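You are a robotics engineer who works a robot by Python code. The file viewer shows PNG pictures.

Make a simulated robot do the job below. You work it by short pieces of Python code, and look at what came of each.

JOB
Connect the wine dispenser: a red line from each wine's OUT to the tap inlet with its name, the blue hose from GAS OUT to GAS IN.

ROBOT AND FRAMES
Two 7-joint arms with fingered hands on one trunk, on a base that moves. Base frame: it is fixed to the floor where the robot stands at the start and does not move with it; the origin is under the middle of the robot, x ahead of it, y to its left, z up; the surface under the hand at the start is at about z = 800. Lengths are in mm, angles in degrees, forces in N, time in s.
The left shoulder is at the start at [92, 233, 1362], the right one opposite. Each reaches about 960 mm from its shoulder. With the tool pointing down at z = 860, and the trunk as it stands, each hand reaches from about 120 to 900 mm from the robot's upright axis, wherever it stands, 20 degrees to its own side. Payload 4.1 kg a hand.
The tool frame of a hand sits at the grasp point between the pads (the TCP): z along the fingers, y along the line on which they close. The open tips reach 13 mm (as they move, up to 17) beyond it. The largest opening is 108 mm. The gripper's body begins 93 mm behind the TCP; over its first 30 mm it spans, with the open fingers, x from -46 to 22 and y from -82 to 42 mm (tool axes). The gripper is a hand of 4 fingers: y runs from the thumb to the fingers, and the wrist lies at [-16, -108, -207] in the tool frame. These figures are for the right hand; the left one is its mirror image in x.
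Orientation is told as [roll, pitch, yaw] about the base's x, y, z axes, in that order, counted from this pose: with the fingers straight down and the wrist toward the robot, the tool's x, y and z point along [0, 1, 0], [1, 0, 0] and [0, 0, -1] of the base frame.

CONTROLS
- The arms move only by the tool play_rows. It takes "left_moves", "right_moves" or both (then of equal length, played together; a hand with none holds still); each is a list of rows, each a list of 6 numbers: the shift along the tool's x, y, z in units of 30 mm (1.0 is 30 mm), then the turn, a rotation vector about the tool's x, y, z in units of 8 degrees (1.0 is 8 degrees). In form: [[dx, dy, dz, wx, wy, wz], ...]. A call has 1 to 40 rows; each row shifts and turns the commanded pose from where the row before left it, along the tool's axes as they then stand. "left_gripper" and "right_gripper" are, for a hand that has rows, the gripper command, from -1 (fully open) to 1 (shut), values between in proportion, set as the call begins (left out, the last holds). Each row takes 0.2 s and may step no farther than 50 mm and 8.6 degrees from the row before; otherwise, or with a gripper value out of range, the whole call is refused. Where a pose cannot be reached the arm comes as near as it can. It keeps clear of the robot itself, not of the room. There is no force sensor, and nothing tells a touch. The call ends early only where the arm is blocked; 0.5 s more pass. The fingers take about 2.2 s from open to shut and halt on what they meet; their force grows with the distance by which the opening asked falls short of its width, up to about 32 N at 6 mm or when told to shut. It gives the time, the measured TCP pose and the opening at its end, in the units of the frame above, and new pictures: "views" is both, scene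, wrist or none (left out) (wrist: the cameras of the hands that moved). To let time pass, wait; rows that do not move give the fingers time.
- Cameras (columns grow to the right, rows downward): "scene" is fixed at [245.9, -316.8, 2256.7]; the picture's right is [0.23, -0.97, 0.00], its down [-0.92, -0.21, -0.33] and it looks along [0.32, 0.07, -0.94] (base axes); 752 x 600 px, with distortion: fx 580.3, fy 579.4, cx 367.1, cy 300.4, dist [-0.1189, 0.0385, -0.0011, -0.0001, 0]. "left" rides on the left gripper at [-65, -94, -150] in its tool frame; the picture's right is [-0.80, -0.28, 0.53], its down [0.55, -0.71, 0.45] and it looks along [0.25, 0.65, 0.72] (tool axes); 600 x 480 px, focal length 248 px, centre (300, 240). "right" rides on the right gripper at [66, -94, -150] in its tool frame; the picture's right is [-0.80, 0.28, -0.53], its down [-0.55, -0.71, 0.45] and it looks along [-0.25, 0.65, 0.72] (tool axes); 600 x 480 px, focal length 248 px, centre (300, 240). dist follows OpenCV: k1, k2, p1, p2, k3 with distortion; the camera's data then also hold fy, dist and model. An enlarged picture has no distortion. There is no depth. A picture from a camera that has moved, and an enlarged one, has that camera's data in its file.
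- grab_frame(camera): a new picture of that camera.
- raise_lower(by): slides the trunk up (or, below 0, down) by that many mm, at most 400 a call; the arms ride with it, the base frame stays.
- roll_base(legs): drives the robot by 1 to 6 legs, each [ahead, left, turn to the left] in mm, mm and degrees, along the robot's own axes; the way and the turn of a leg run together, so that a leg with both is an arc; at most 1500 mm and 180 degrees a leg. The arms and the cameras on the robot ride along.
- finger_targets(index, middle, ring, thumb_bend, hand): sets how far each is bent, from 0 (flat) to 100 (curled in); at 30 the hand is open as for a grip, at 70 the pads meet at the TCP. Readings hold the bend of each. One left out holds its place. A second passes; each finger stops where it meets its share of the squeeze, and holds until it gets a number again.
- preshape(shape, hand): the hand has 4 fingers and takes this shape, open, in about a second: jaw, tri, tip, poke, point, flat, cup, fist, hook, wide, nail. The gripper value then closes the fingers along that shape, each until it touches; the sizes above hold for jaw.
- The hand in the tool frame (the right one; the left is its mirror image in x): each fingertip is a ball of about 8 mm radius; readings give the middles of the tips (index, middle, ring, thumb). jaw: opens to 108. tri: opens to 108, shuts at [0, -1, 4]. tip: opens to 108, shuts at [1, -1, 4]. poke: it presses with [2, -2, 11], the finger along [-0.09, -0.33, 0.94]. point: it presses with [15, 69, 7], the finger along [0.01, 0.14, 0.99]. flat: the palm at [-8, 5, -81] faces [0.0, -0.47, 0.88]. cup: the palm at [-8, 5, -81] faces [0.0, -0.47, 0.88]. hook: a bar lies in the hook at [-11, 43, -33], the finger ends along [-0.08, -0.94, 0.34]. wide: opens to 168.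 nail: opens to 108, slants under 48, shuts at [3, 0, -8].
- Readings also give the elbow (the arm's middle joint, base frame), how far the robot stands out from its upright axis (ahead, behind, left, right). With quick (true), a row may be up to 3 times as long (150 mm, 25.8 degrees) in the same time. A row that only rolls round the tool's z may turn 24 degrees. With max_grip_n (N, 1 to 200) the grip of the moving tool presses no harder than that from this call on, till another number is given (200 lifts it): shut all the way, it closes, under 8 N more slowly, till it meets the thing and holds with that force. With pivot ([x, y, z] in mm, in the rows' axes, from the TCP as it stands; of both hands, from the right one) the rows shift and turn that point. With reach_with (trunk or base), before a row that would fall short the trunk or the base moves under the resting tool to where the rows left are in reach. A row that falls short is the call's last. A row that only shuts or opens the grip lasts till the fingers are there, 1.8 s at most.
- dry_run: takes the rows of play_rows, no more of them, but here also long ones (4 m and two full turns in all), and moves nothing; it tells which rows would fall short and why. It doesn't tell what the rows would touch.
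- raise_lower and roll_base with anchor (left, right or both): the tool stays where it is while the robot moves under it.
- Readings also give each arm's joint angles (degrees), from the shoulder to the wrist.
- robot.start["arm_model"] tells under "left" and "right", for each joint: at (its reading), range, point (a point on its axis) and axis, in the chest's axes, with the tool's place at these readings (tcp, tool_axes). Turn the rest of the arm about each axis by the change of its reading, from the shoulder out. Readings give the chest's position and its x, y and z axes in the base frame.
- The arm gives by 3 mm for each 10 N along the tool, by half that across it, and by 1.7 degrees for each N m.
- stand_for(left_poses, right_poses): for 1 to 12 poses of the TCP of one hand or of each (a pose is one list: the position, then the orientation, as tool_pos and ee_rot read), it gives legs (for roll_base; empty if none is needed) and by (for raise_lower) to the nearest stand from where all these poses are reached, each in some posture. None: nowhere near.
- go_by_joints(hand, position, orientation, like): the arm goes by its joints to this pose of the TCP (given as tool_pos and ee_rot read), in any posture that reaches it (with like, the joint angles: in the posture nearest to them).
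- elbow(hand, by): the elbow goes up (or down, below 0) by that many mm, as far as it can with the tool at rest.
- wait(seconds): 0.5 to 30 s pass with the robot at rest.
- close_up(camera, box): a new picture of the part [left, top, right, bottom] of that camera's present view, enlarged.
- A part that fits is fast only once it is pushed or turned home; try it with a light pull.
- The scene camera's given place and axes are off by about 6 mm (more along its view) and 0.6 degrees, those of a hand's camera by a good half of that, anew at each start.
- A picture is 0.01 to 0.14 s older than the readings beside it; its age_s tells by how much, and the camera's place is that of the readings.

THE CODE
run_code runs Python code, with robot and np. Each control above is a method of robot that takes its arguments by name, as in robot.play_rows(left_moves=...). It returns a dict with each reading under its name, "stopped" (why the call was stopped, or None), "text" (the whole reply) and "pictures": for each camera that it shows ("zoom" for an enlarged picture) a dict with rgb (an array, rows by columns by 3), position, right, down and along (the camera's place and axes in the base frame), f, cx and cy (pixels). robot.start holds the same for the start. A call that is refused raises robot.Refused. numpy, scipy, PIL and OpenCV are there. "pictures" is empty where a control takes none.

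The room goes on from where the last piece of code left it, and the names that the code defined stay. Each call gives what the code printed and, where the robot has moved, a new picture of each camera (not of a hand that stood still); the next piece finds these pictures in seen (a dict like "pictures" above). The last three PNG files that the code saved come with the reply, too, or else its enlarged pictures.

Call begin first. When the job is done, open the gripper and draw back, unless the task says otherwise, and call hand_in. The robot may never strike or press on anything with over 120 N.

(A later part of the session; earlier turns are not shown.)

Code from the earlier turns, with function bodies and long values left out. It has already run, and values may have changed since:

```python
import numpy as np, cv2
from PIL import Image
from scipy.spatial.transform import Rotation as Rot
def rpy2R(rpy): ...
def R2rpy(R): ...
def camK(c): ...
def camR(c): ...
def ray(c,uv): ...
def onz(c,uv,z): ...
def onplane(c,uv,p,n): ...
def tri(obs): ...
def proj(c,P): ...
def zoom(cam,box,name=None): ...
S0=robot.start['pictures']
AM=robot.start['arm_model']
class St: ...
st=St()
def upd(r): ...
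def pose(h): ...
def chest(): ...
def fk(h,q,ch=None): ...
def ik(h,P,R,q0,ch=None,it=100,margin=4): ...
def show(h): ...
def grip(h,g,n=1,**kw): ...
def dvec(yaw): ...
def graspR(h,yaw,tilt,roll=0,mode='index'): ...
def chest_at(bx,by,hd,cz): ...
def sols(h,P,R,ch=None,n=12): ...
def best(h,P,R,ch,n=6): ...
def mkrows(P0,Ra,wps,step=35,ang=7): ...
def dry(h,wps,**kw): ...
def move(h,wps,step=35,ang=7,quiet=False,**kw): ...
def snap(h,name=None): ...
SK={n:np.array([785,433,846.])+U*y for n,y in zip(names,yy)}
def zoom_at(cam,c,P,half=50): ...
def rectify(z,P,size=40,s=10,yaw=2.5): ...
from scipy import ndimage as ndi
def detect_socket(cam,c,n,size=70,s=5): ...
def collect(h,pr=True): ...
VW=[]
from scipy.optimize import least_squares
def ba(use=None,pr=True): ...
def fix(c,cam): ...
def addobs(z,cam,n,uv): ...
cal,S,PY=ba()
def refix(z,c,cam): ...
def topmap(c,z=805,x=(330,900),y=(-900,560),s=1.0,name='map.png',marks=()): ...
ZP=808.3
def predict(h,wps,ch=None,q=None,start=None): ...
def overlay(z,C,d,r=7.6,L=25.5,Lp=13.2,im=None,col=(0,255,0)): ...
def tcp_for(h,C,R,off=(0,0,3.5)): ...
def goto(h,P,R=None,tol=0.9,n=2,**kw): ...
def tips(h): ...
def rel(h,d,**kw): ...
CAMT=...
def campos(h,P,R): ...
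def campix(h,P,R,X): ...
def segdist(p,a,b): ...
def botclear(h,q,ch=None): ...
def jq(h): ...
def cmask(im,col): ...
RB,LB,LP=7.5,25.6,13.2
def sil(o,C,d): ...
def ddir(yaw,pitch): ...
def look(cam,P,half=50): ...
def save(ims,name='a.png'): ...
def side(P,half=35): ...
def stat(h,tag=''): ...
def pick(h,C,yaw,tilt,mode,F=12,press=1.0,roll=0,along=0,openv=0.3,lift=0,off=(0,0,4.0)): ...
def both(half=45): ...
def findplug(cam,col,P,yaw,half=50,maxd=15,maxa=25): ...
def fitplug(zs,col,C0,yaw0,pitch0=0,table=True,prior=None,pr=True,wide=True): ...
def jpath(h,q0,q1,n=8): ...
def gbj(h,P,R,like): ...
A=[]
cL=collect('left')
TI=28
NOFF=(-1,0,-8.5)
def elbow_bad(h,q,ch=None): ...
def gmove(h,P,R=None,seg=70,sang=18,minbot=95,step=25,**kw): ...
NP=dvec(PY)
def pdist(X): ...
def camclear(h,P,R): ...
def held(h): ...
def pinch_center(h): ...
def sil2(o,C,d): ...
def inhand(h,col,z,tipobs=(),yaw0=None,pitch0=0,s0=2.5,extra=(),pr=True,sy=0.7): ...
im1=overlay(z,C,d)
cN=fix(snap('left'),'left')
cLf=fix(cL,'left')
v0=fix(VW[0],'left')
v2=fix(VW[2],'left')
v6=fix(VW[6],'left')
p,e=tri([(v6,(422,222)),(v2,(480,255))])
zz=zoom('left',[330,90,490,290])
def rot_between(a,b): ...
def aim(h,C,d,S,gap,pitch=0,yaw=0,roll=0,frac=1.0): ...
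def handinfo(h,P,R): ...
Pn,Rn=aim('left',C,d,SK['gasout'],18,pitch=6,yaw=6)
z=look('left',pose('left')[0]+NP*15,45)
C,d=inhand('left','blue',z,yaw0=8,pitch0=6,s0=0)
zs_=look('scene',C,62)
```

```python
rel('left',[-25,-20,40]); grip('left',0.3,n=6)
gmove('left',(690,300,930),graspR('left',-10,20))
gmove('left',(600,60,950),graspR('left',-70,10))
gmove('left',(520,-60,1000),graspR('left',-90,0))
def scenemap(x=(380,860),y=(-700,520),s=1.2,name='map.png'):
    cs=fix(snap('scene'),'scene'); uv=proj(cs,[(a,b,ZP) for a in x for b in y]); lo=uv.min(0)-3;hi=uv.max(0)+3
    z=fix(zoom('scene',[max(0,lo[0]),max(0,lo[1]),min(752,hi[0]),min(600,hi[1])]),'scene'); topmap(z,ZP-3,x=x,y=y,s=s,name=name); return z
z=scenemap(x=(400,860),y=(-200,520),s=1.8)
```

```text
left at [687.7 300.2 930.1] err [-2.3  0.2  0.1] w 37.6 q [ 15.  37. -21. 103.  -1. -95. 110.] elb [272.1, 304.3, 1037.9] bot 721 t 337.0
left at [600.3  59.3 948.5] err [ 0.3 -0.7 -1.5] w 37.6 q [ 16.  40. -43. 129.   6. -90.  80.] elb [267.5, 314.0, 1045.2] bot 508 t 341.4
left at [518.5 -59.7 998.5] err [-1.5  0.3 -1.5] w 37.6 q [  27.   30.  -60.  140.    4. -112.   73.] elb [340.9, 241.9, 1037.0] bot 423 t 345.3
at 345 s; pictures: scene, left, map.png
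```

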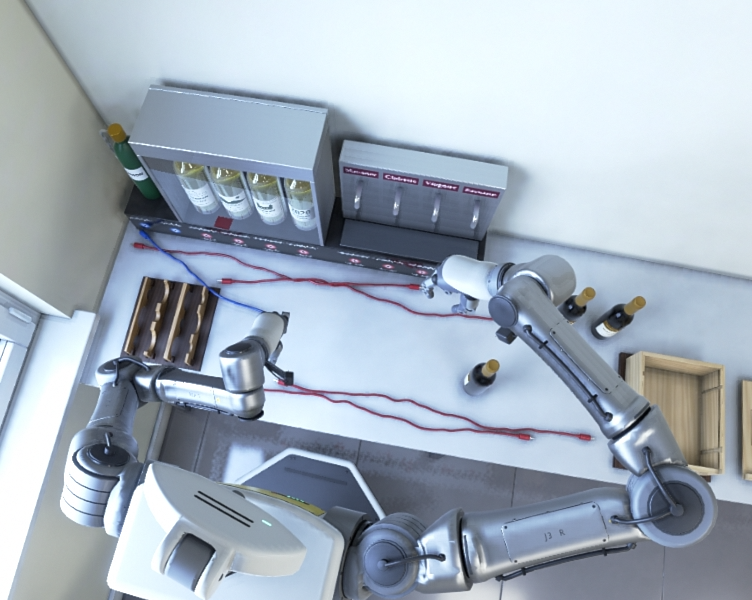

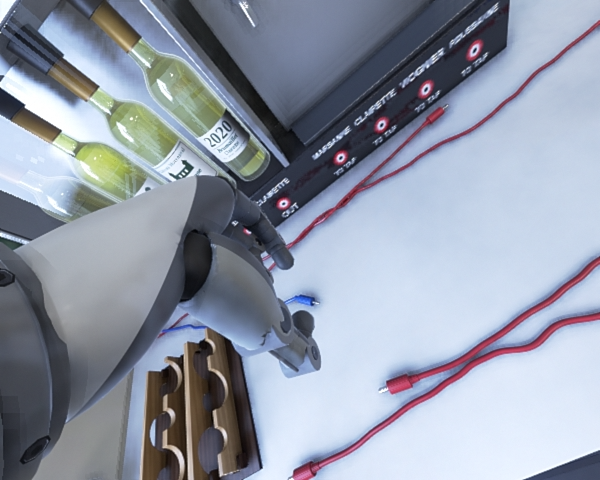

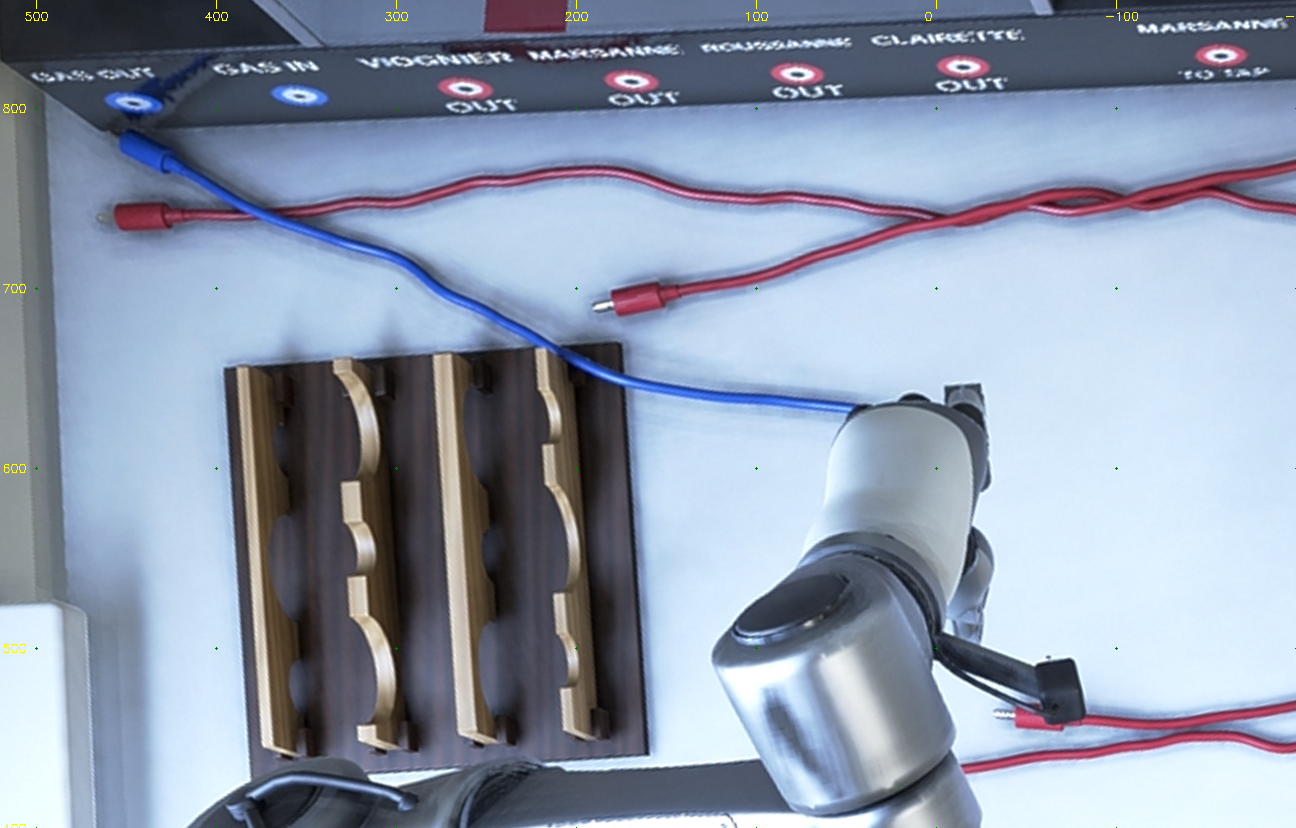

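```python
upd(robot.preshape(shape='tri',hand='left')); grip('left',0.3,n=8); stat('left')
gmove('left',(620,30,885),graspR('left',-92,0))
B2,yb2,im=findplug('left','blue',(631,12,ZP),-95)
pick('left',B2,yb2,0,'index',F=15,press=1.5,lift=12,off=(0,0,4))
gmove('left',(610,-120,826),graspR('left',-95,0),step=15)
gmove('left',(580,-200,826),graspR('left',-95,0),step=15)
A=[im[::2,::2]]
def own(h='left',half=55): A.append(look(h,pose(h)[0],half)['rgb'][::2,::2]); stat(h)
own()
for P,yaw in [((585,-205,826),-60),((595,-205,826),-30),((605,-205,826),-10)]:
    gmove('left',P,graspR('left',yaw,0),step=10); own()
    if held('left')<20: break
save(A)
```

```text
t 349.4 pos [518.5 -59.6 998.5] w 38.4 idx [-9.4 27.1  4.5] mid [10.1 26.5  4.4] thb [  1.8 -27.1   3. ] bend [56.0, 56.0, 95.0, 56.0]
left at [620.9  29.5 886.2] err [ 0.9 -0.5  1.2] w 38.4 q [ 22.  42. -54. 118.   8. -77.  66.] elb [300.3, 316.7, 1063.7] bot 471 t 352.8
fit [616.2  16.3 808.3] yaw -131.2 pitch 0.0 inl 0.77
Traceback (most recent call last):
  File "code48", line 4, in <module>
    B2,yb2,im=findplug('left','blue',(631,12,ZP),-95)
              ~~~~~~~~^^^^^^^^^^^^^^^^^^^^^^^^^^^^^^^
  File "code33", line 6, in findplug
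    save([im]); raise RuntimeError('bad fit')
                ^^^^^^^^^^^^^^^^^^^^^^^^^^^^^
RuntimeError: bad fit
at 353 s; pictures: scene, left, a.png
```

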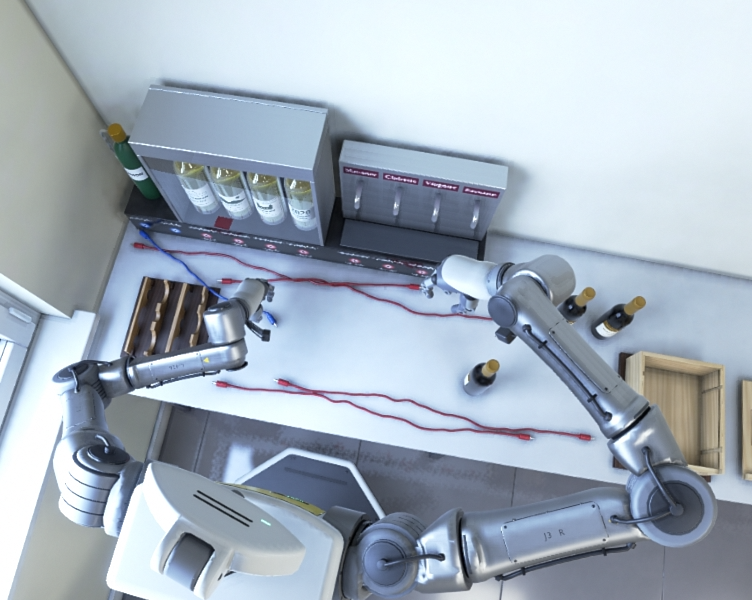

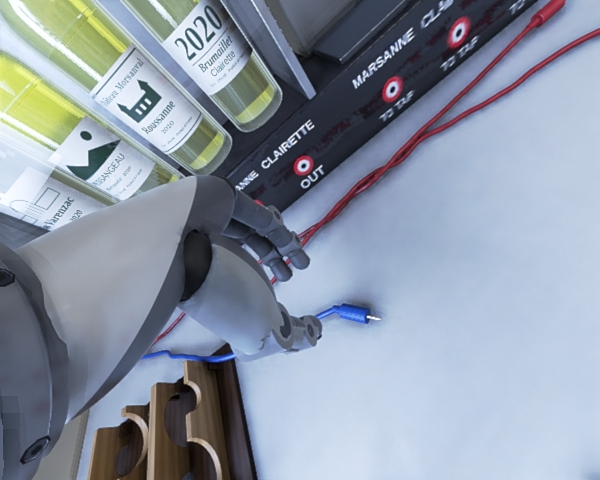

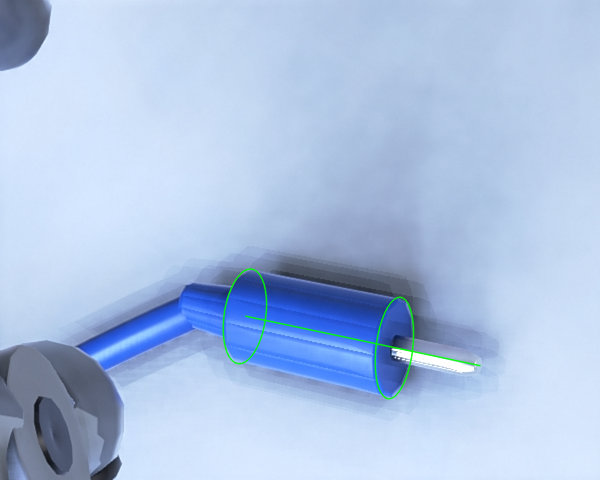

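```python
B2,yb2,im=findplug('left','blue',(616,16,ZP),-131)
pick('left',B2,yb2,0,'index',F=15,press=1.5,lift=12,off=(0,0,4))
A=[]
def own(h='left',half=55): A.append(look(h,pose(h)[0],half)['rgb'][::2,::2]); stat(h)
own()
gmove('left',(605,-100,826),graspR('left',-100,0),step=15)
gmove('left',(580,-200,826),graspR('left',-95,0),step=15)
own()
for P,yaw in [((585,-205,826),-60),((595,-205,826),-30),((605,-205,826),-10)]:
    if held('left')<20: break
    gmove('left',P,graspR('left',yaw,0),step=10); own()
save(A)
```

```text
fit [616.2  16.3 808.3] yaw -131.6 pitch 0.0 inl 0.83
left at [615.2  16.1 848.2] err [-1.  -0.2  0.2] w 38.4 q [ 30.  52. -65. 113.  29. -45.  34.] elb [330.9, 359.8, 1125.3] bot 510 t 355.5
left at [617.1  14.5 819.6] err [ 0.9 -1.8  0.6] ang 0.4 w 38.4 q [ 28.  50. -66. 109.  27. -42.  32.] elb [323.8, 347.1, 1112.4] t 357.8
closed t 361.0 pos [616.6  14.5 813. ] w 5.7 idx [-9.9  7.8  5.1] mid [9.  8.4 4.1] thb [ -0.3 -17.2   3.1] bend [69.0, 69.0, 100.0, 64.0]
lifted t 362.1 pos [616.1  13.4 823. ] w 5.4 idx [-9.9  7.8  5.1] mid [9.3 9.2 5.5] thb [  0.3 -16.    2.7] bend [69.0, 69.0, 100.0, 65.0]
 t 362.1 pos [616.1  13.4 823. ] w 5.4 idx [-9.9  7.8  5.1] mid [9.3 9.2 5.5] thb [  0.3 -16.    2.7] bend [69.0, 69.0, 100.0, 65.0]
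left at [607.5 -99.8 825.1] err [ 2.5  0.2 -0.9] w 5.7 q [ 22.  24. -61. 105.  -1. -74.  62.] elb [309.8, 213.8, 1010.9] bot 348 t 364.7
left at [ 579.9 -200.9  827.9] err [-0.1 -0.9  1.9] w 5.9 q [ 24.  10. -65.  98.  -9. -83.  69.] elb [312.9, 121.3, 990.0] bot 250 t 367.3
 t 367.3 pos [ 579.9 -200.9  827.9] w 5.9 idx [-9.6  7.9  3.7] mid [10.2  8.   4.8] thb [ -0.1 -17.9   2.7] bend [69.0, 69.0, 100.0, 65.0]
left at [ 585.4 -204.8  826.9] err [0.4 0.2 0.9] w 5.9 q [  24.   -2.  -62.   85.  -17. -101.   94.] elb [307.3, 39.6, 990.1] bot 188 t 369.6
 t 369.6 pos [ 585.4 -204.8  826.9] w 5.9 idx [-9.6  7.9  3.7] mid [10.2  8.   4.8] thb [ -0.1 -17.9   2.7] bend [70.0, 69.0, 100.0, 65.0]
left at [ 596.1 -205.9  825.1] err [ 1.1 -0.9 -0.9] w 5.7 q [  35.   -5.  -65.   74.    0. -116.  127.] elb [360.9, 6.7, 1025.2] bot 178 t 371.8
 t 371.8 pos [ 596.1 -205.9  825.1] w 5.7 idx [-9.4  6.7  3.4] mid [8.9 8.4 4. ] thb [ -0.1 -17.9   2.7] bend [70.0, 70.0, 100.0, 64.0]
left at [ 600.3 -206.   825.6] err [-4.7 -1.  -0.4] w 4.7 q [  32.  -10.  -58.   70.   -8. -115.  125.] elb [344.7, -18.6, 1019.2] bot 182 t 373.5
 t 373.5 pos [ 600.3 -206.   825.6] w 4.7 idx [-9.4  6.7  3.4] mid [9.8 7.2 4.6] thb [  0.1 -16.8   3.3] bend [70.0, 70.0, 100.0, 65.0]
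at 374 s; pictures: scene, left, a.png
```

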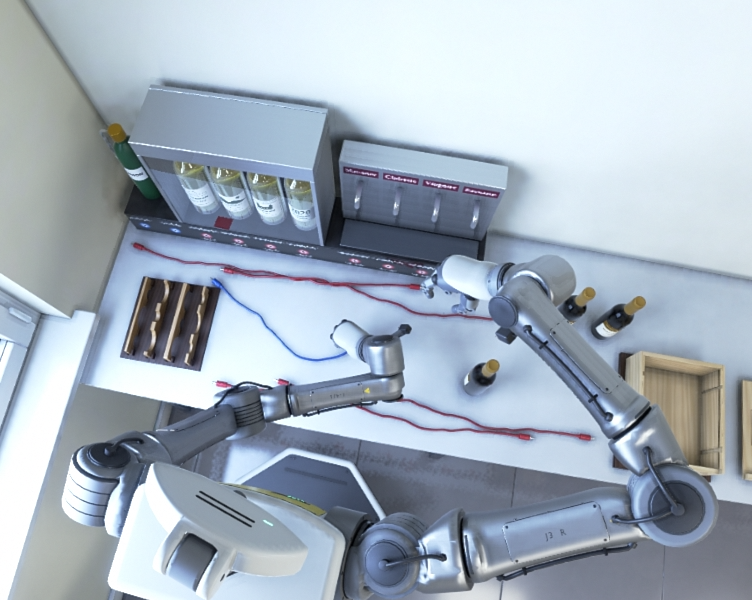

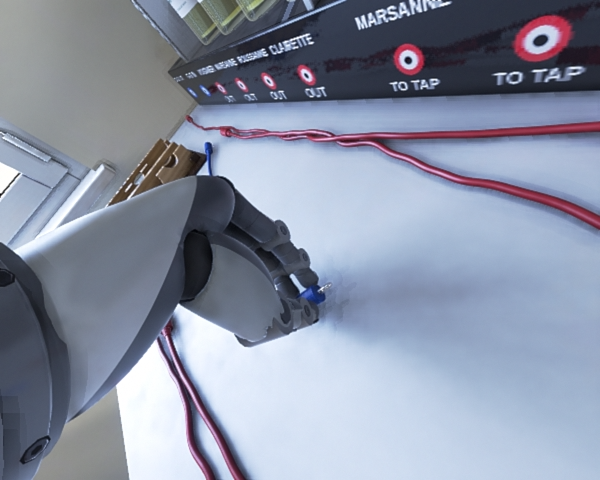

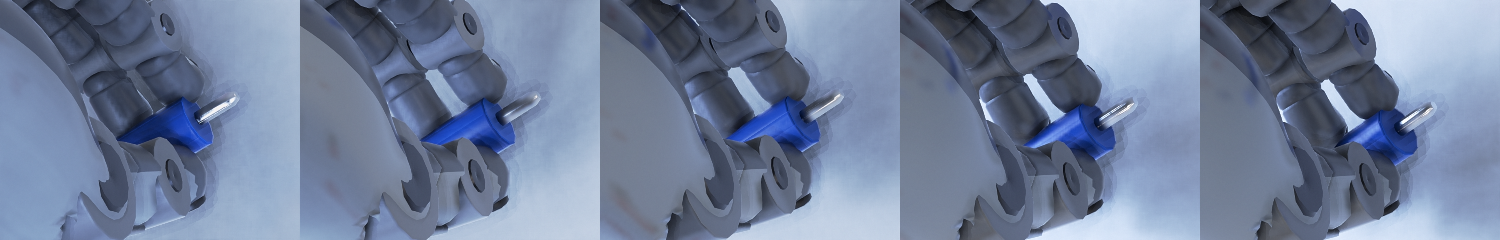

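```python
gmove('left',(580,-215,824),graspR('left',-90,0),step=15)
gmove('left',(530,-300,824),graspR('left',-105,0),step=20)
gmove('left',(525,-370,824),graspR('left',-90,0),step=20)
stat('left')
goto('left',(525,-370,814),graspR('left',-90,0),step=6)
grip('left',0.3,n=7); rel('left',[0,0,60])
gmove('left',(560,-150,950),graspR('left',-90,0))
gmove('left',(560,100,980),graspR('left',-90,0))
z=scenemap(x=(400,860),y=(-700,520),s=1.2)
```

```text
left at [ 579.8 -215.2  825.6] err [-0.2 -0.2  1.6] w 0.1 q [ 42.  16. -85.  99.   4. -86.  96.] elb [410.3, 136.8, 1055.6] bot 228 t 378.1
left at [ 529.3 -301.   823.3] err [-0.7 -1.  -0.7] w 0.1 q [ 44.   8. -91.  96.   4. -82.  91.] elb [416.2, 78.7, 1056.1] bot 194 t 380.2
left at [ 524.7 -367.7  824.9] err [-0.3  2.3  0.9] w 0.1 q [ 47.  -6. -92.  82.   9. -90. 104.] elb [407.1, -8.7, 1064.1] bot 127 t 381.6
 t 381.6 pos [ 524.7 -367.7  824.9] w 0.1 idx [-9.1  4.6  5.2] mid [10.5 -2.   2.1] thb [-0.9 -2.7  2.3] bend [70.0, 73.0, 100.0, 72.0]
left at [ 525.5 -368.5  813.6] err [ 0.5  1.5 -0.4] ang 0.1 w 0.1 q [ 53.  -6. -98.  81.  15. -88. 111.] elb [426.5, -17.3, 1087.4] t 384.1
left at [ 559.2 -150.5  951. ] err [-0.8 -0.5  1. ] w 37.2 q [ 62.  31. -94. 126.  21. -96. 112.] elb [495.9, 200.5, 1190.0] bot 316 t 392.4
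left at [559.5 101.2 981.1] err [-0.5  1.2  1.1] w 37.2 q [ 55.  75. -94. 140.  12. -68. 102.] elb [346.1, 421.3, 1299.5] bot 563 t 397.2
at 397 s; pictures: scene, left, map.png
```

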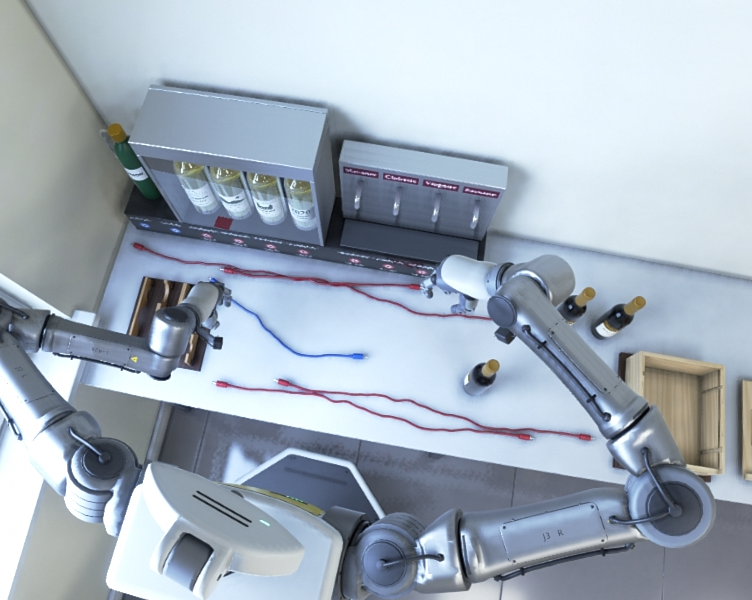

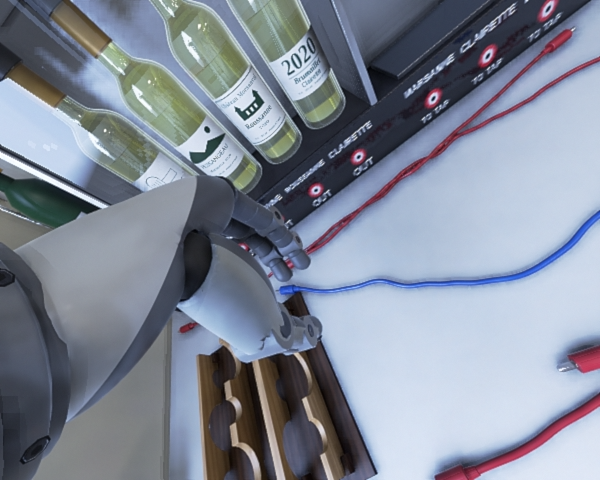

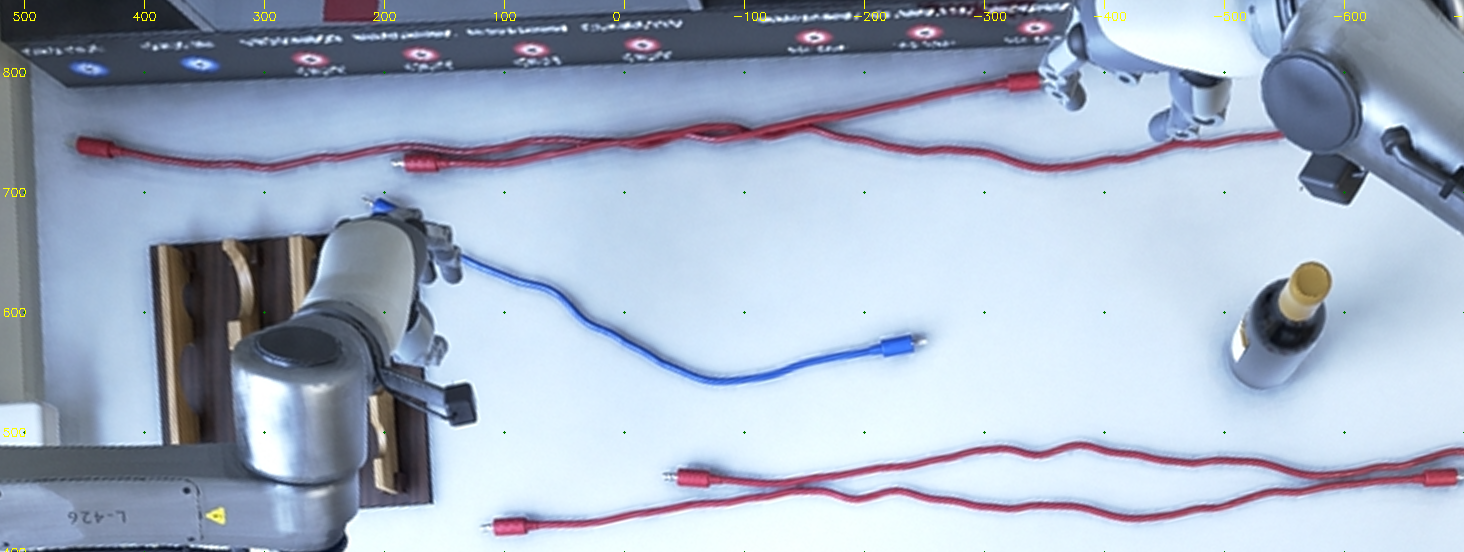

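```python
upd(robot.elbow(hand='left',by=-200)); print(st.r['left_elbow'])
upd(robot.preshape(shape='nail',hand='left')); grip('left',0.35,n=8)
gmove('left',(585,-190,875),graspR('left',-80,TI))
B2,yb2,im=findplug('left','blue',(572,-227,ZP),-80)
pick('left',B2,yb2,TI,'index',F=10,press=1.5,lift=10,off=NOFF,along=-2)
A=[];last=[None]
def chk(h,col,yaw=None,pitch=0,half=45):
    P,R=pose(h); sx=-1 if h=='left' else 1
    z=look(h,P+R@np.array([sx*8,0,0]),half); print('   held %.1f'%held(h),'t',st.r['t'],end=' ')
    C,d=inhand(h,col,z,yaw0=yaw,pitch0=pitch); A.append(overlay(z,C,d)[::2,::2]); return C,d
def raw(h,half=45):
    P,R=pose(h); sx=-1 if h=='left' else 1
    return dict(z=look(h,P+R@np.array([sx*8,0,0]),half),r=dict(st.r))
def later(snaps,h,col):
    cur=st.r
    for s in snaps:
        st.r=s['r']; print('held %.1f'%held(h),'t',st.r['t'],end=' '); C,d=inhand(h,col,s['z']); A.append(overlay(s['z'],C,d)[::2,::2])
    st.r=cur; return C,d
SN=[raw('left')]
grip('left',1.0,n=5,max_grip_n=25); SN.append(raw('left'))
for P,yaw in [((560,-280,815),-95),((560,-285,815),-55),((575,-285,815),-30),((540,-300,815),-90),((525,-350,815),-100)]:
    if held('left')<17: break
    gmove('left',P,graspR('left',yaw,TI),step=15); SN.append(raw('left'))
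later(SN,'left','blue')
while len(A)<8: A.append(A[0]*0)
Image.fromarray(np.vstack([np.hstack(A[:4]),np.hstack(A[4:8])])).save('a.png')
```

```text
[254.8, 385.2, 1110.3]
left at [ 585.3 -191.8  875.7] err [ 0.3 -1.8  0.7] w 35.2 q [ 14.  15. -56. 110. -10. -69.  86.] elb [256.6, 163.8, 970.3] bot 301 t 409.3
fit [ 570.3 -226.6  808.3] yaw -79.3 pitch 0.0 inl 0.63
left at [ 569.8 -226.5  833.3] err [-0.7  1.2 -2.7] w 35.2 q [ 12.  11. -59. 101. -17. -65.  90.] elb [243.7, 131.7, 966.5] bot 265 t 410.2
left at [ 569.  -229.7  806.2] err [-1.5 -2.  -0.8] ang 0.4 w 35.2 q [ 12.  11. -60.  96. -18. -61.  92.] elb [241.6, 132.2, 961.9] t 412.4
closed t 415.5 pos [ 568.6 -227.1  800.8] w 11.0 idx [-2.  13.4 -8.2] mid [  9.4  -3.2 -60.4] thb [ -0.8 -14.2  -8.4] bend [72.0, 99.0, 100.0, 30.0]
lifted t 416.5 pos [ 569.6 -227.7  811.3] w 9.9 idx [-3.6 13.1 -7.3] mid [  9.4  -3.2 -60.4] thb [ -0.8 -14.2  -8.4] bend [72.0, 100.0, 100.0, 29.0]
left at [ 560.9 -279.9  813.5] err [ 0.9  0.1 -1.5] w 9.7 q [ 19.  11. -65.  95.  -7. -55.  83.] elb [283.9, 127.6, 975.4] bot 210 t 419.3
left at [ 559.2 -285.4  816.1] err [-0.8 -0.4  1.1] w 9.5 q [ 13.  -4. -65.  84. -34. -79. 117.] elb [235.8, 30.5, 966.6] bot 185 t 422.0
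left at [ 574.3 -285.8  815.1] err [-0.7 -0.8  0.1] w 8.9 q [  34.   -5.  -83.   75.  -10. -104.  156.] elb [343.0, 4.3, 1014.8] bot 142 t 424.5
left at [ 541.2 -299.2  817.1] err [1.2 0.8 2.1] w 9.6 q [ 46.  17. -98.  97.  -7. -63. 130.] elb [428.2, 139.6, 1073.6] bot 193 t 429.2
left at [ 522.5 -349.3  812.5] err [-2.5  0.7 -2.5] w 9.6 q [  49.   13. -100.   92.   -4.  -55.  126.] elb [442.9, 106.1, 1080.8] bot 145 t 430.5
held 27.3 t 416.5 inhand cost 3.2 yaw -82.3 pitch 0.3 C_tool [-0.4 -1.2 -3.4] reltilt 27.3 relyaw -2.8 pinch s -0.5 tip [ 571.7 -252.5  814.6]
held 26.5 t 418.0 inhand cost 2.3 yaw -80.2 pitch -2.1 C_tool [-3.4 -1.1 -5.1] reltilt 29.7 relyaw -0.7 pinch s -3.0 tip [ 571.4 -253.2  816.4]
held 26.5 t 419.3 inhand cost 2.3 yaw -96.8 pitch -0.7 C_tool [-3.9 -0.7 -8.3] reltilt 28.6 relyaw -1.6 pinch s -1.8 tip [ 557.2 -305.2  822.3]
held 25.0 t 422.0 inhand cost 2.3 yaw -60.6 pitch -0.0 C_tool [-3.  -0.7 -5.7] reltilt 27.9 relyaw -5.9 pinch s -2.3 tip [ 571.4 -308.4  822.5]
held 25.9 t 424.5 inhand cost 2.4 yaw -34.2 pitch 2.4 C_tool [-2.1 -0.9 -5.9] reltilt 25.7 relyaw -4.4 pinch s -0.9 tip [ 594.5 -300.8  822.3]
held 25.8 t 429.2 inhand cost 2.4 yaw -94.0 pitch 2.0 C_tool [-2.  -1.2 -4.4] reltilt 25.7 relyaw -4.1 pinch s -1.6 tip [ 538.2 -324.8  822.8]
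held 25.8 t 430.5 inhand cost 1.8 yaw -103.8 pitch 3.3 C_tool [-3.9 -0.5 -8.3] reltilt 24.9 relyaw -3.8 pinch s -1.6 tip [ 515.9 -373.9  823.2]
at 431 s; pictures: scene, left, a.png
```

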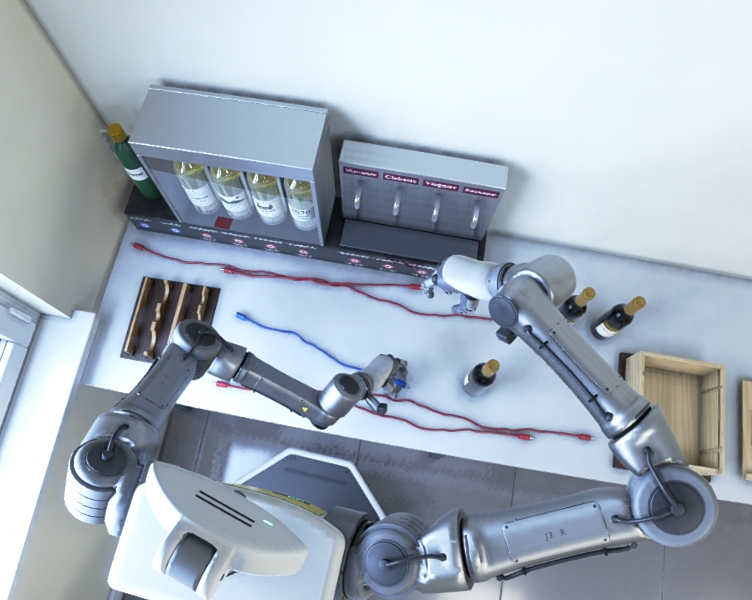

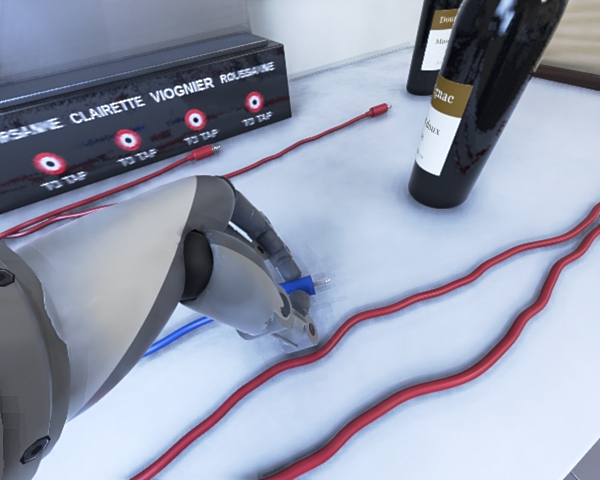

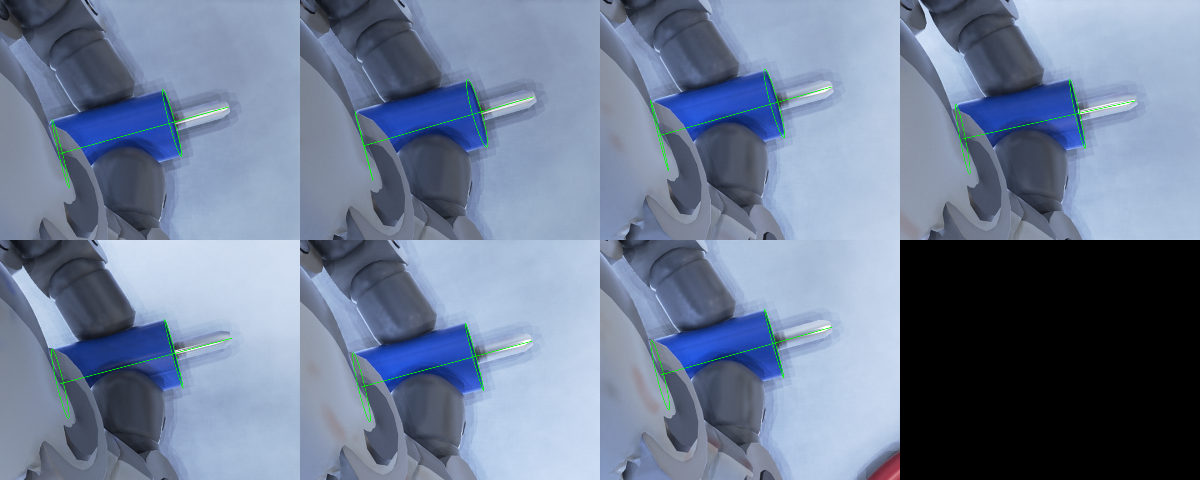

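```python
def putdown(h,openv=0.35,up=50):
    P,R=pose(h); z=809.0-(R@np.array([0,0,-8.5]))[2]+1.5
    rel(h,[0,0,z-P[2]],n=max(2,int(abs(z-P[2])/6))); grip(h,openv,n=7); rel(h,[0,0,up],n=3)
gmove('left',(530,-345,813),graspR('left',-88,TI),step=15)
putdown('left')
MOUNT={}
for h in('left','right'):
    c=S0[h];P=np.array(robot.start[h+'_tool_pos']);R=rpy2R(robot.start[h+'_ee_rot'])
    MOUNT[h]=(R.T@(c['position']-P),camR(c)@R); print(h,MOUNT[h][0],np.round(MOUNT[h][1],3).tolist())
cc=snap('left');P,R=pose('left');print(R.T@(cc['position']-P),np.round(camR(cc)@R,3).tolist())
gmove('left',(640,-60,900),graspR('left',-90,5))
upd(robot.elbow(hand='left',by=-80))
gmove('left',(700,-10,870),graspR('left',-88,0))
c=fix(snap('left'),'left'); topmap(c,804,x=(640,820),y=(-180,120),s=4);
```

```text
left at [ 532.2 -343.8  813.8] err [2.2 1.2 0.8] w 9.6 q [ 46.  10. -98.  92.  -5. -66. 132.] elb [424.0, 95.2, 1062.7] bot 150 t 431.9
left [ -65.9  -91.2 -151.8] [[-0.798, -0.283, 0.532], [0.549, -0.706, 0.447], [0.249, 0.649, 0.719]]
right [  65.2  -93.5 -150.7] [[-0.798, 0.283, -0.532], [-0.549, -0.705, 0.448], [-0.249, 0.65, 0.718]]
[ -66.9  -91.9 -151.3] [[-0.798, -0.286, 0.531], [0.55, -0.705, 0.447], [0.247, 0.649, 0.719]]
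left at [640.9 -60.5 899.5] err [ 0.9 -0.5 -0.5] w 35.1 q [ 60.  46. -97. 116.  16. -68. 110.] elb [464.2, 289.2, 1218.9] bot 394 t 441.5
left at [702.2 -10.1 873.3] err [ 2.2 -0.1  3.3] w 35.1 q [ 47.  43. -79. 104.  17. -69.  88.] elb [426.1, 290.4, 1150.8] bot 421 t 444.2
at 444 s; pictures: scene, left, map.png
```

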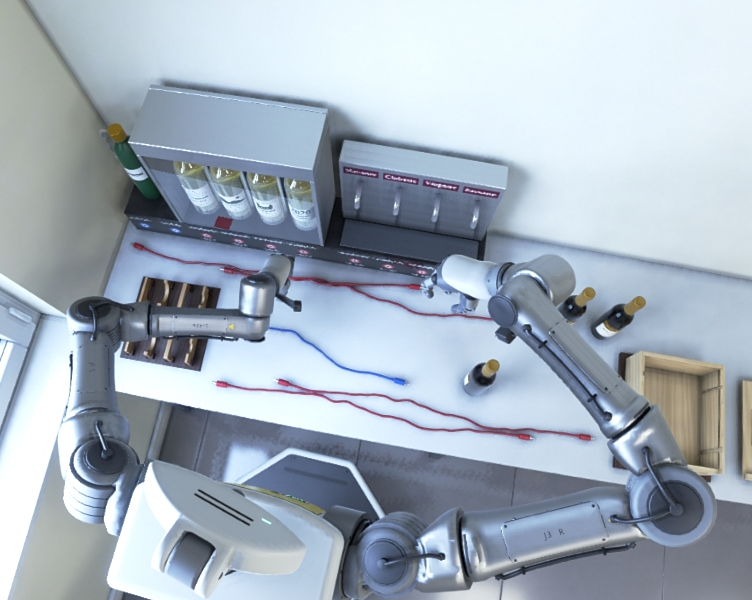

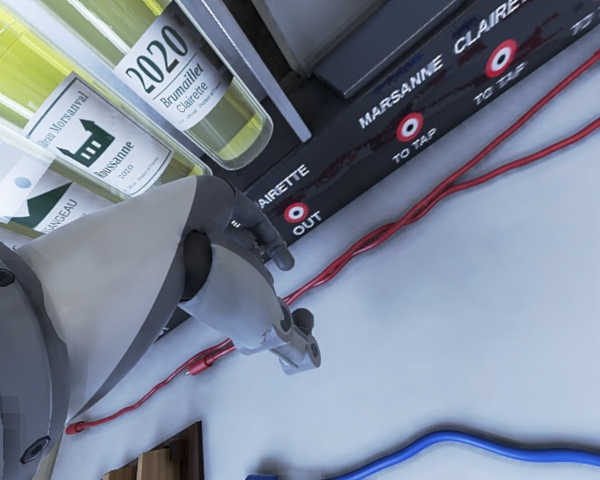

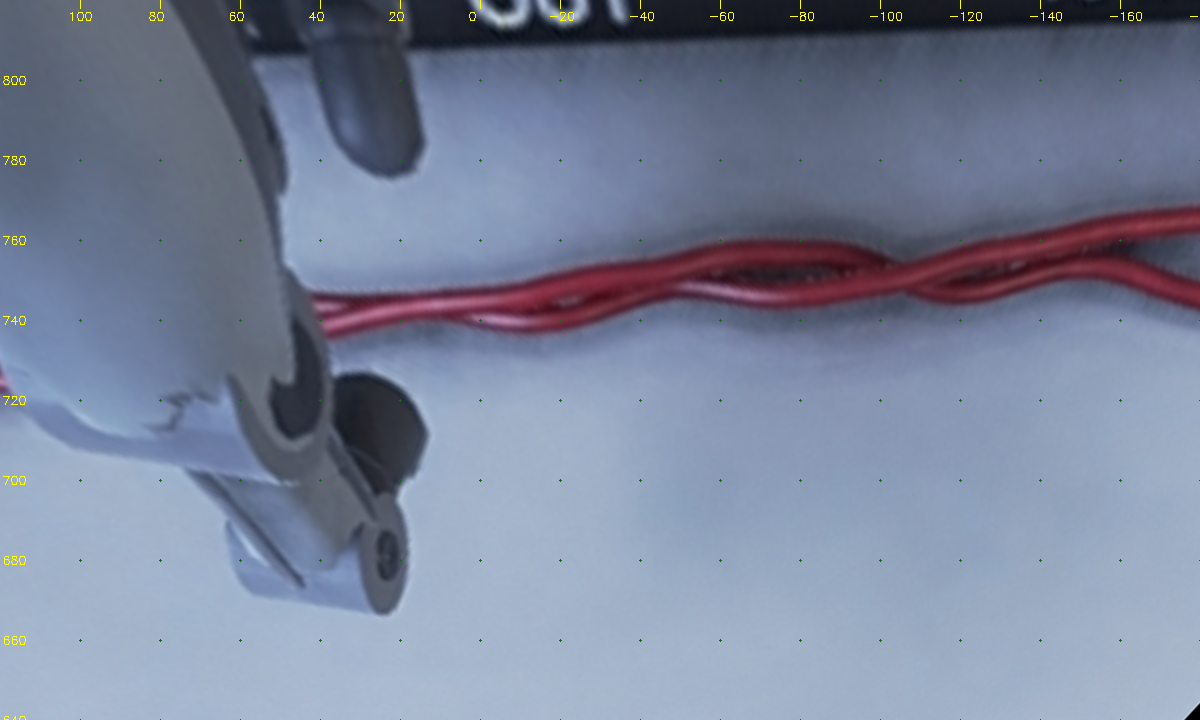

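```python
rel('left',[-30,0,10])
upd(robot.preshape(shape='tip',hand='left')); grip('left',0.45,n=8); stat('left')
R=graspR('left',-86,0)
gmove('left',(738,40,850),R); goto('left',(740,40,820),R,step=10)
im0=look('left',(740,40,804),60)['rgb']
rel('left',[0,0,813-pose('left')[0][2]-0.5],n=2)
grip('left',1.0,n=9,max_grip_n=12); stat('left')
im1=look('left',(740,40,804),60)['rgb']
gmove('left',(715,-40,814.5),graspR('left',-100,0),step=15); stat('left')
im2=look('left',pose('left')[0],60)['rgb']
save([im0[::2,::2],im1[::2,::2],im2[::2,::2]])
```

```text
t 449.6 pos [671.  -12.  881.1] w 27.7 idx [-0.3 22.   3.4] mid [  9.9  -3.1 -50.9] thb [  1.1 -24.8   3.8] bend [59.0, 93.0, 95.0, 60.0]
left at [736.4  43.1 849.7] err [-1.6  3.1 -0.3] w 27.7 q [ 47.  45. -78.  96.  19. -60.  86.] elb [418.0, 301.3, 1155.7] bot 471 t 451.6
left at [738.1  39.6 821.1] err [-1.9 -0.4  1.1] ang 0.3 w 27.7 q [ 45.  42. -78.  91.  16. -57.  86.] elb [413.9, 289.2, 1136.3] t 454.0
 t 458.4 pos [739.9  40.4 815.4] w 0.0 idx [-1.   8.2  4.9] mid [ 10.6  -2.6 -64. ] thb [ -1.4 -10.3   3.3] bend [65.0, 100.0, 100.0, 70.0]
left at [715.5 -39.8 815.3] err [0.5 0.2 0.8] w 0.0 q [ 47.  38. -82.  92.  15. -54.  81.] elb [426.0, 259.6, 1132.3] bot 407 t 460.7
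 t 460.7 pos [715.5 -39.8 815.3] w 0.0 idx [-1.   8.2  4.9] mid [ 10.6  -2.6 -64. ] thb [ -1.4 -10.3   3.3] bend [65.0, 100.0, 100.0, 70.0]
at 461 s; pictures: scene, left, a.png
```

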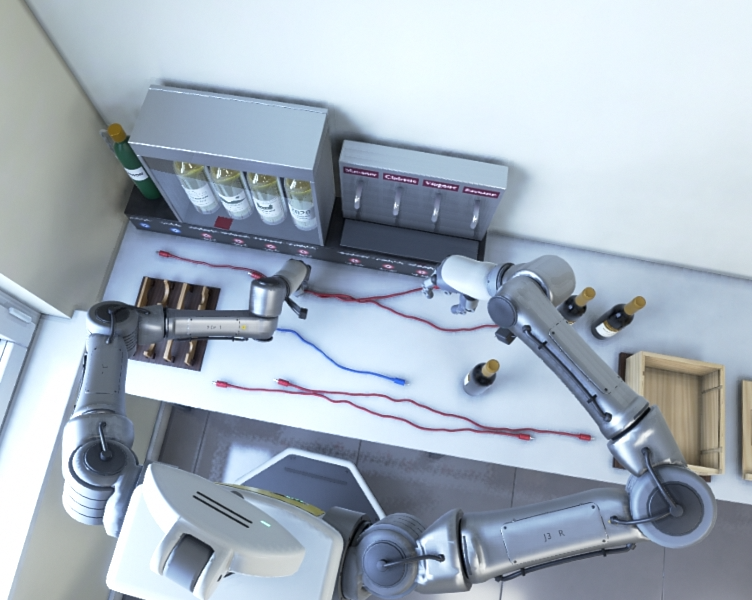

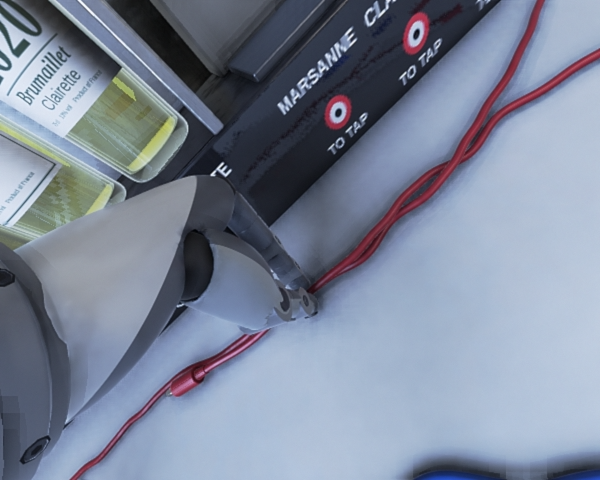

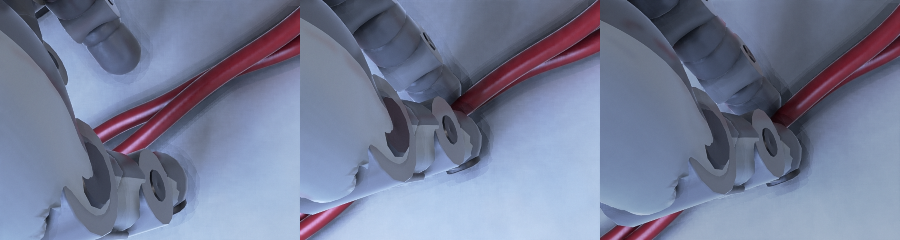

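```python
gmove('left',(630,-90,815),graspR('left',-110,0),step=15)
gmove('left',(600,-200,815),graspR('left',-105,0),step=15); stat('left')
grip('left',0.4,n=7); rel('left',[0,0,70],n=4)
gmove('right',(560,-520,1300),rpy2R([5,-5,50]))
gmove('left',(470,0,1020),graspR('left',-90,0))
z=scenemap(x=(400,900),y=(-800,450),s=1.15)
```

```text
left at [632.1 -88.5 814.7] err [ 2.1  1.5 -0.3] w 0.0 q [ 44.  38. -86. 103.   8. -57.  80.] elb [414.7, 269.3, 1118.0] bot 377 t 463.4
left at [ 597.5 -201.1  816.6] err [-2.5 -1.1  1.6] w 0.0 q [ 44.  22. -87.  99.   6. -71.  85.] elb [423.5, 172.0, 1077.8] bot 266 t 466.0
 t 466.0 pos [ 597.5 -201.1  816.6] w 0.0 idx [-1.   8.2  4.9] mid [ 10.6  -2.6 -64. ] thb [ -1.4 -10.3   3.3] bend [66.0, 100.0, 100.0, 70.0]
right at [ 558.9 -521.4 1298. ] err [-1.1 -1.4 -2. ] w 35.5 q [102. 110. -86. 123. 131. -56. -19.] elb [176.5, -746.1, 1479.0] bot 246 t 474.6
left at [ 478.    -8.8 1015.2] err [ 8.  -8.8 -4.8] w 33.8 q [  -0.   -7.  -32.  144.  -25. -111.   13.] elb [164.8, 30.4, 955.4] bot 489 t 479.8
at 480 s; pictures: scene, right, left, map.png
```

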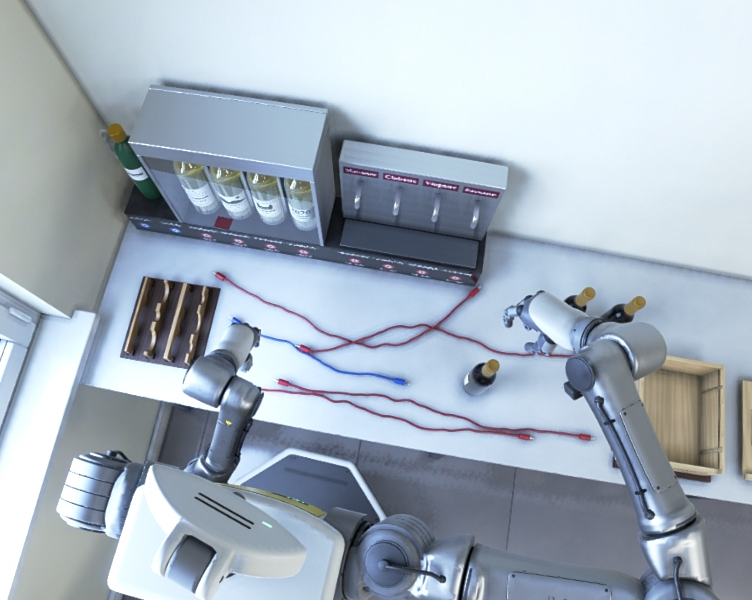

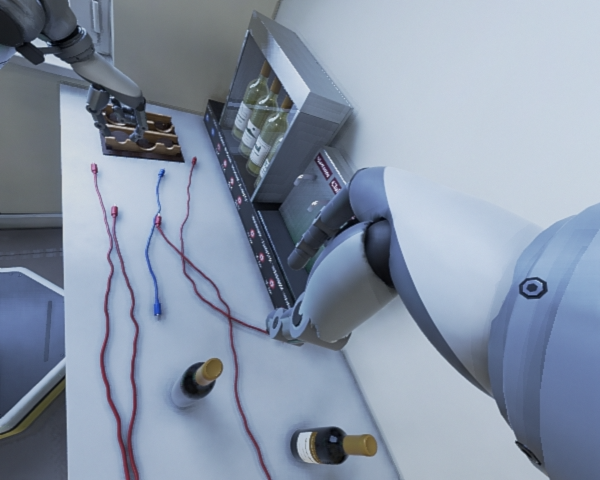

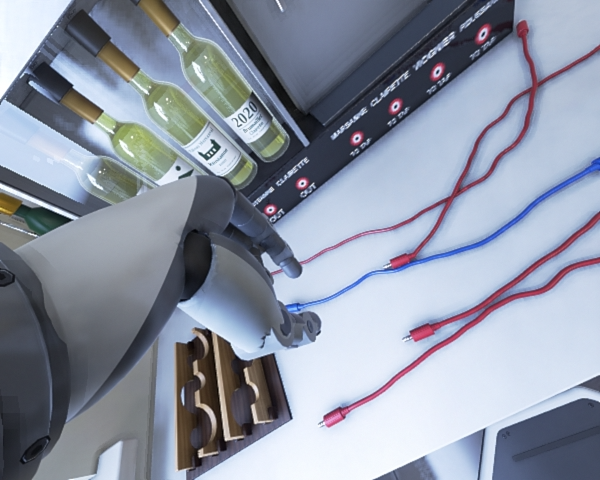

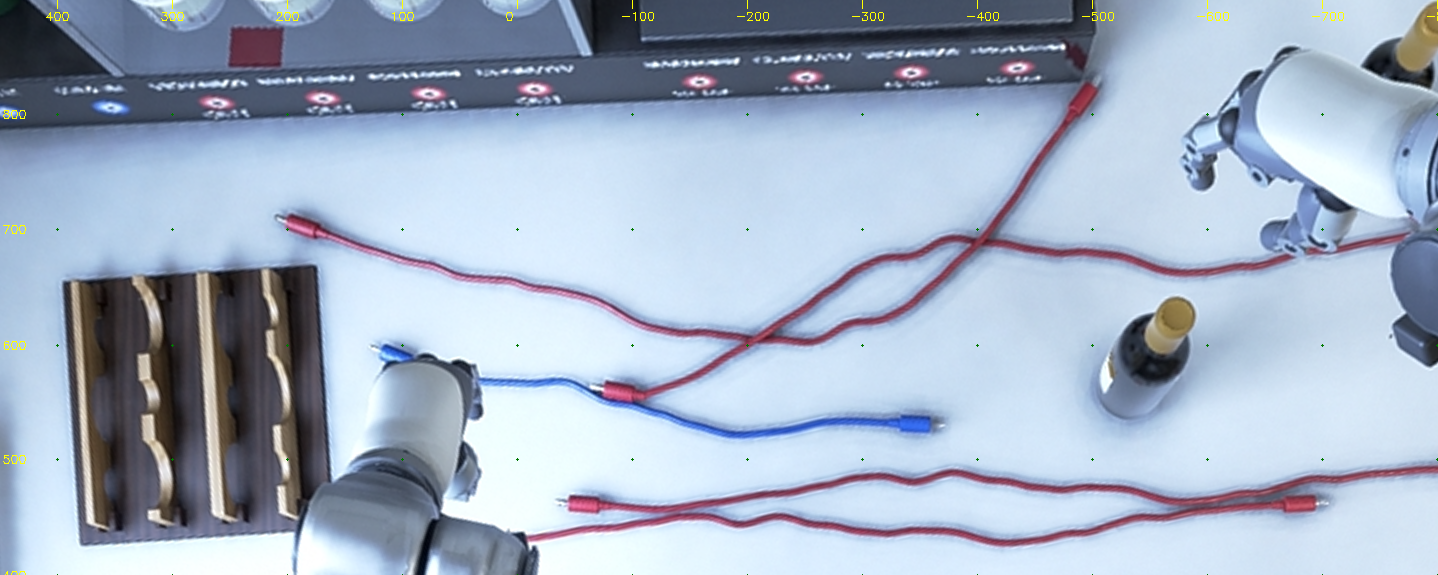

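```python
def bestq(h,P,R,ch,seeds):
    rg=np.array(AM[h]['range']);b=None
    for q0 in seeds:
        q,e=ik(h,np.array(P,float),R,q0,ch,it=80,margin=3)
        if e<3e-3:
            m=np.minimum(q-rg[:,0],rg[:,1]-q).min()
            if b is None or m>b[0]: b=(m,q)
    return b
seeds=[[26,0,-32,70,-26,-110,155],[15,0,-10,70,-50,-100,140],[25,-10,10,60,-70,-100,130],[20,10,-30,60,-30,-90,160]]
for base in [(70,-150,0,1330),(70,-150,0,1420),(70,-150,20,1400),(70,-250,30,1400),(0,-250,20,1400),(100,-350,40,1400)]:
    out=[]
    for yaw in (35,50,65,80):
        b=bestq('left',(595,100,800),graspR('left',yaw,TI),chest_at(*base),seeds)
        out.append((yaw,None if b is None else (round(b[0]),b[1].round().astype(int).tolist(),fk('left',b[1],chest_at(*base))[2][3].round().astype(int).tolist())))
    b=bestq('left',(770,428,833),graspR('left',0,TI),chest_at(*base),seeds)
    print(base,'gas',None if b is None else round(b[0]))
    for o in out:
        if o[1]: print('    ',o)
```

```text
(70, -150, 0, 1330) gas 50
     (35, (11, [10, -11, -12, 77, -51, -104, 147], [238, 5, 967]))
     (50, (6, [17, -17, 0, 68, -56, -107, 156], [274, -33, 989]))
     (65, (4, [25, -19, 12, 60, -56, -111, 167], [315, -47, 1011]))
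(70, -150, 0, 1420) gas 37
     (35, (13, [12, -10, -12, 60, -48, -93, 159], [249, 10, 1059]))
     (50, (4, [21, -17, 7, 49, -57, -94, 168], [293, -30, 1085]))
(70, -150, 20, 1400) gas None
     (35, (6, [26, -14, -40, 44, -31, -96, 166], [260, 39, 1077]))
(70, -250, 30, 1400) gas None
     (35, (9, [32, -14, -42, 35, -28, -86, 162], [255, -20, 1097]))
(0, -250, 20, 1400) gas None
     (35, (7, [43, -15, -17, 16, -39, -76, 165], [276, -45, 1141]))
(100, -350, 40, 1400) gas None
     (35, (11, [38, -12, -50, 30, -21, -78, 158], [260, -74, 1112]))
at 480 s; pictures: none, as the robot has not moved
```

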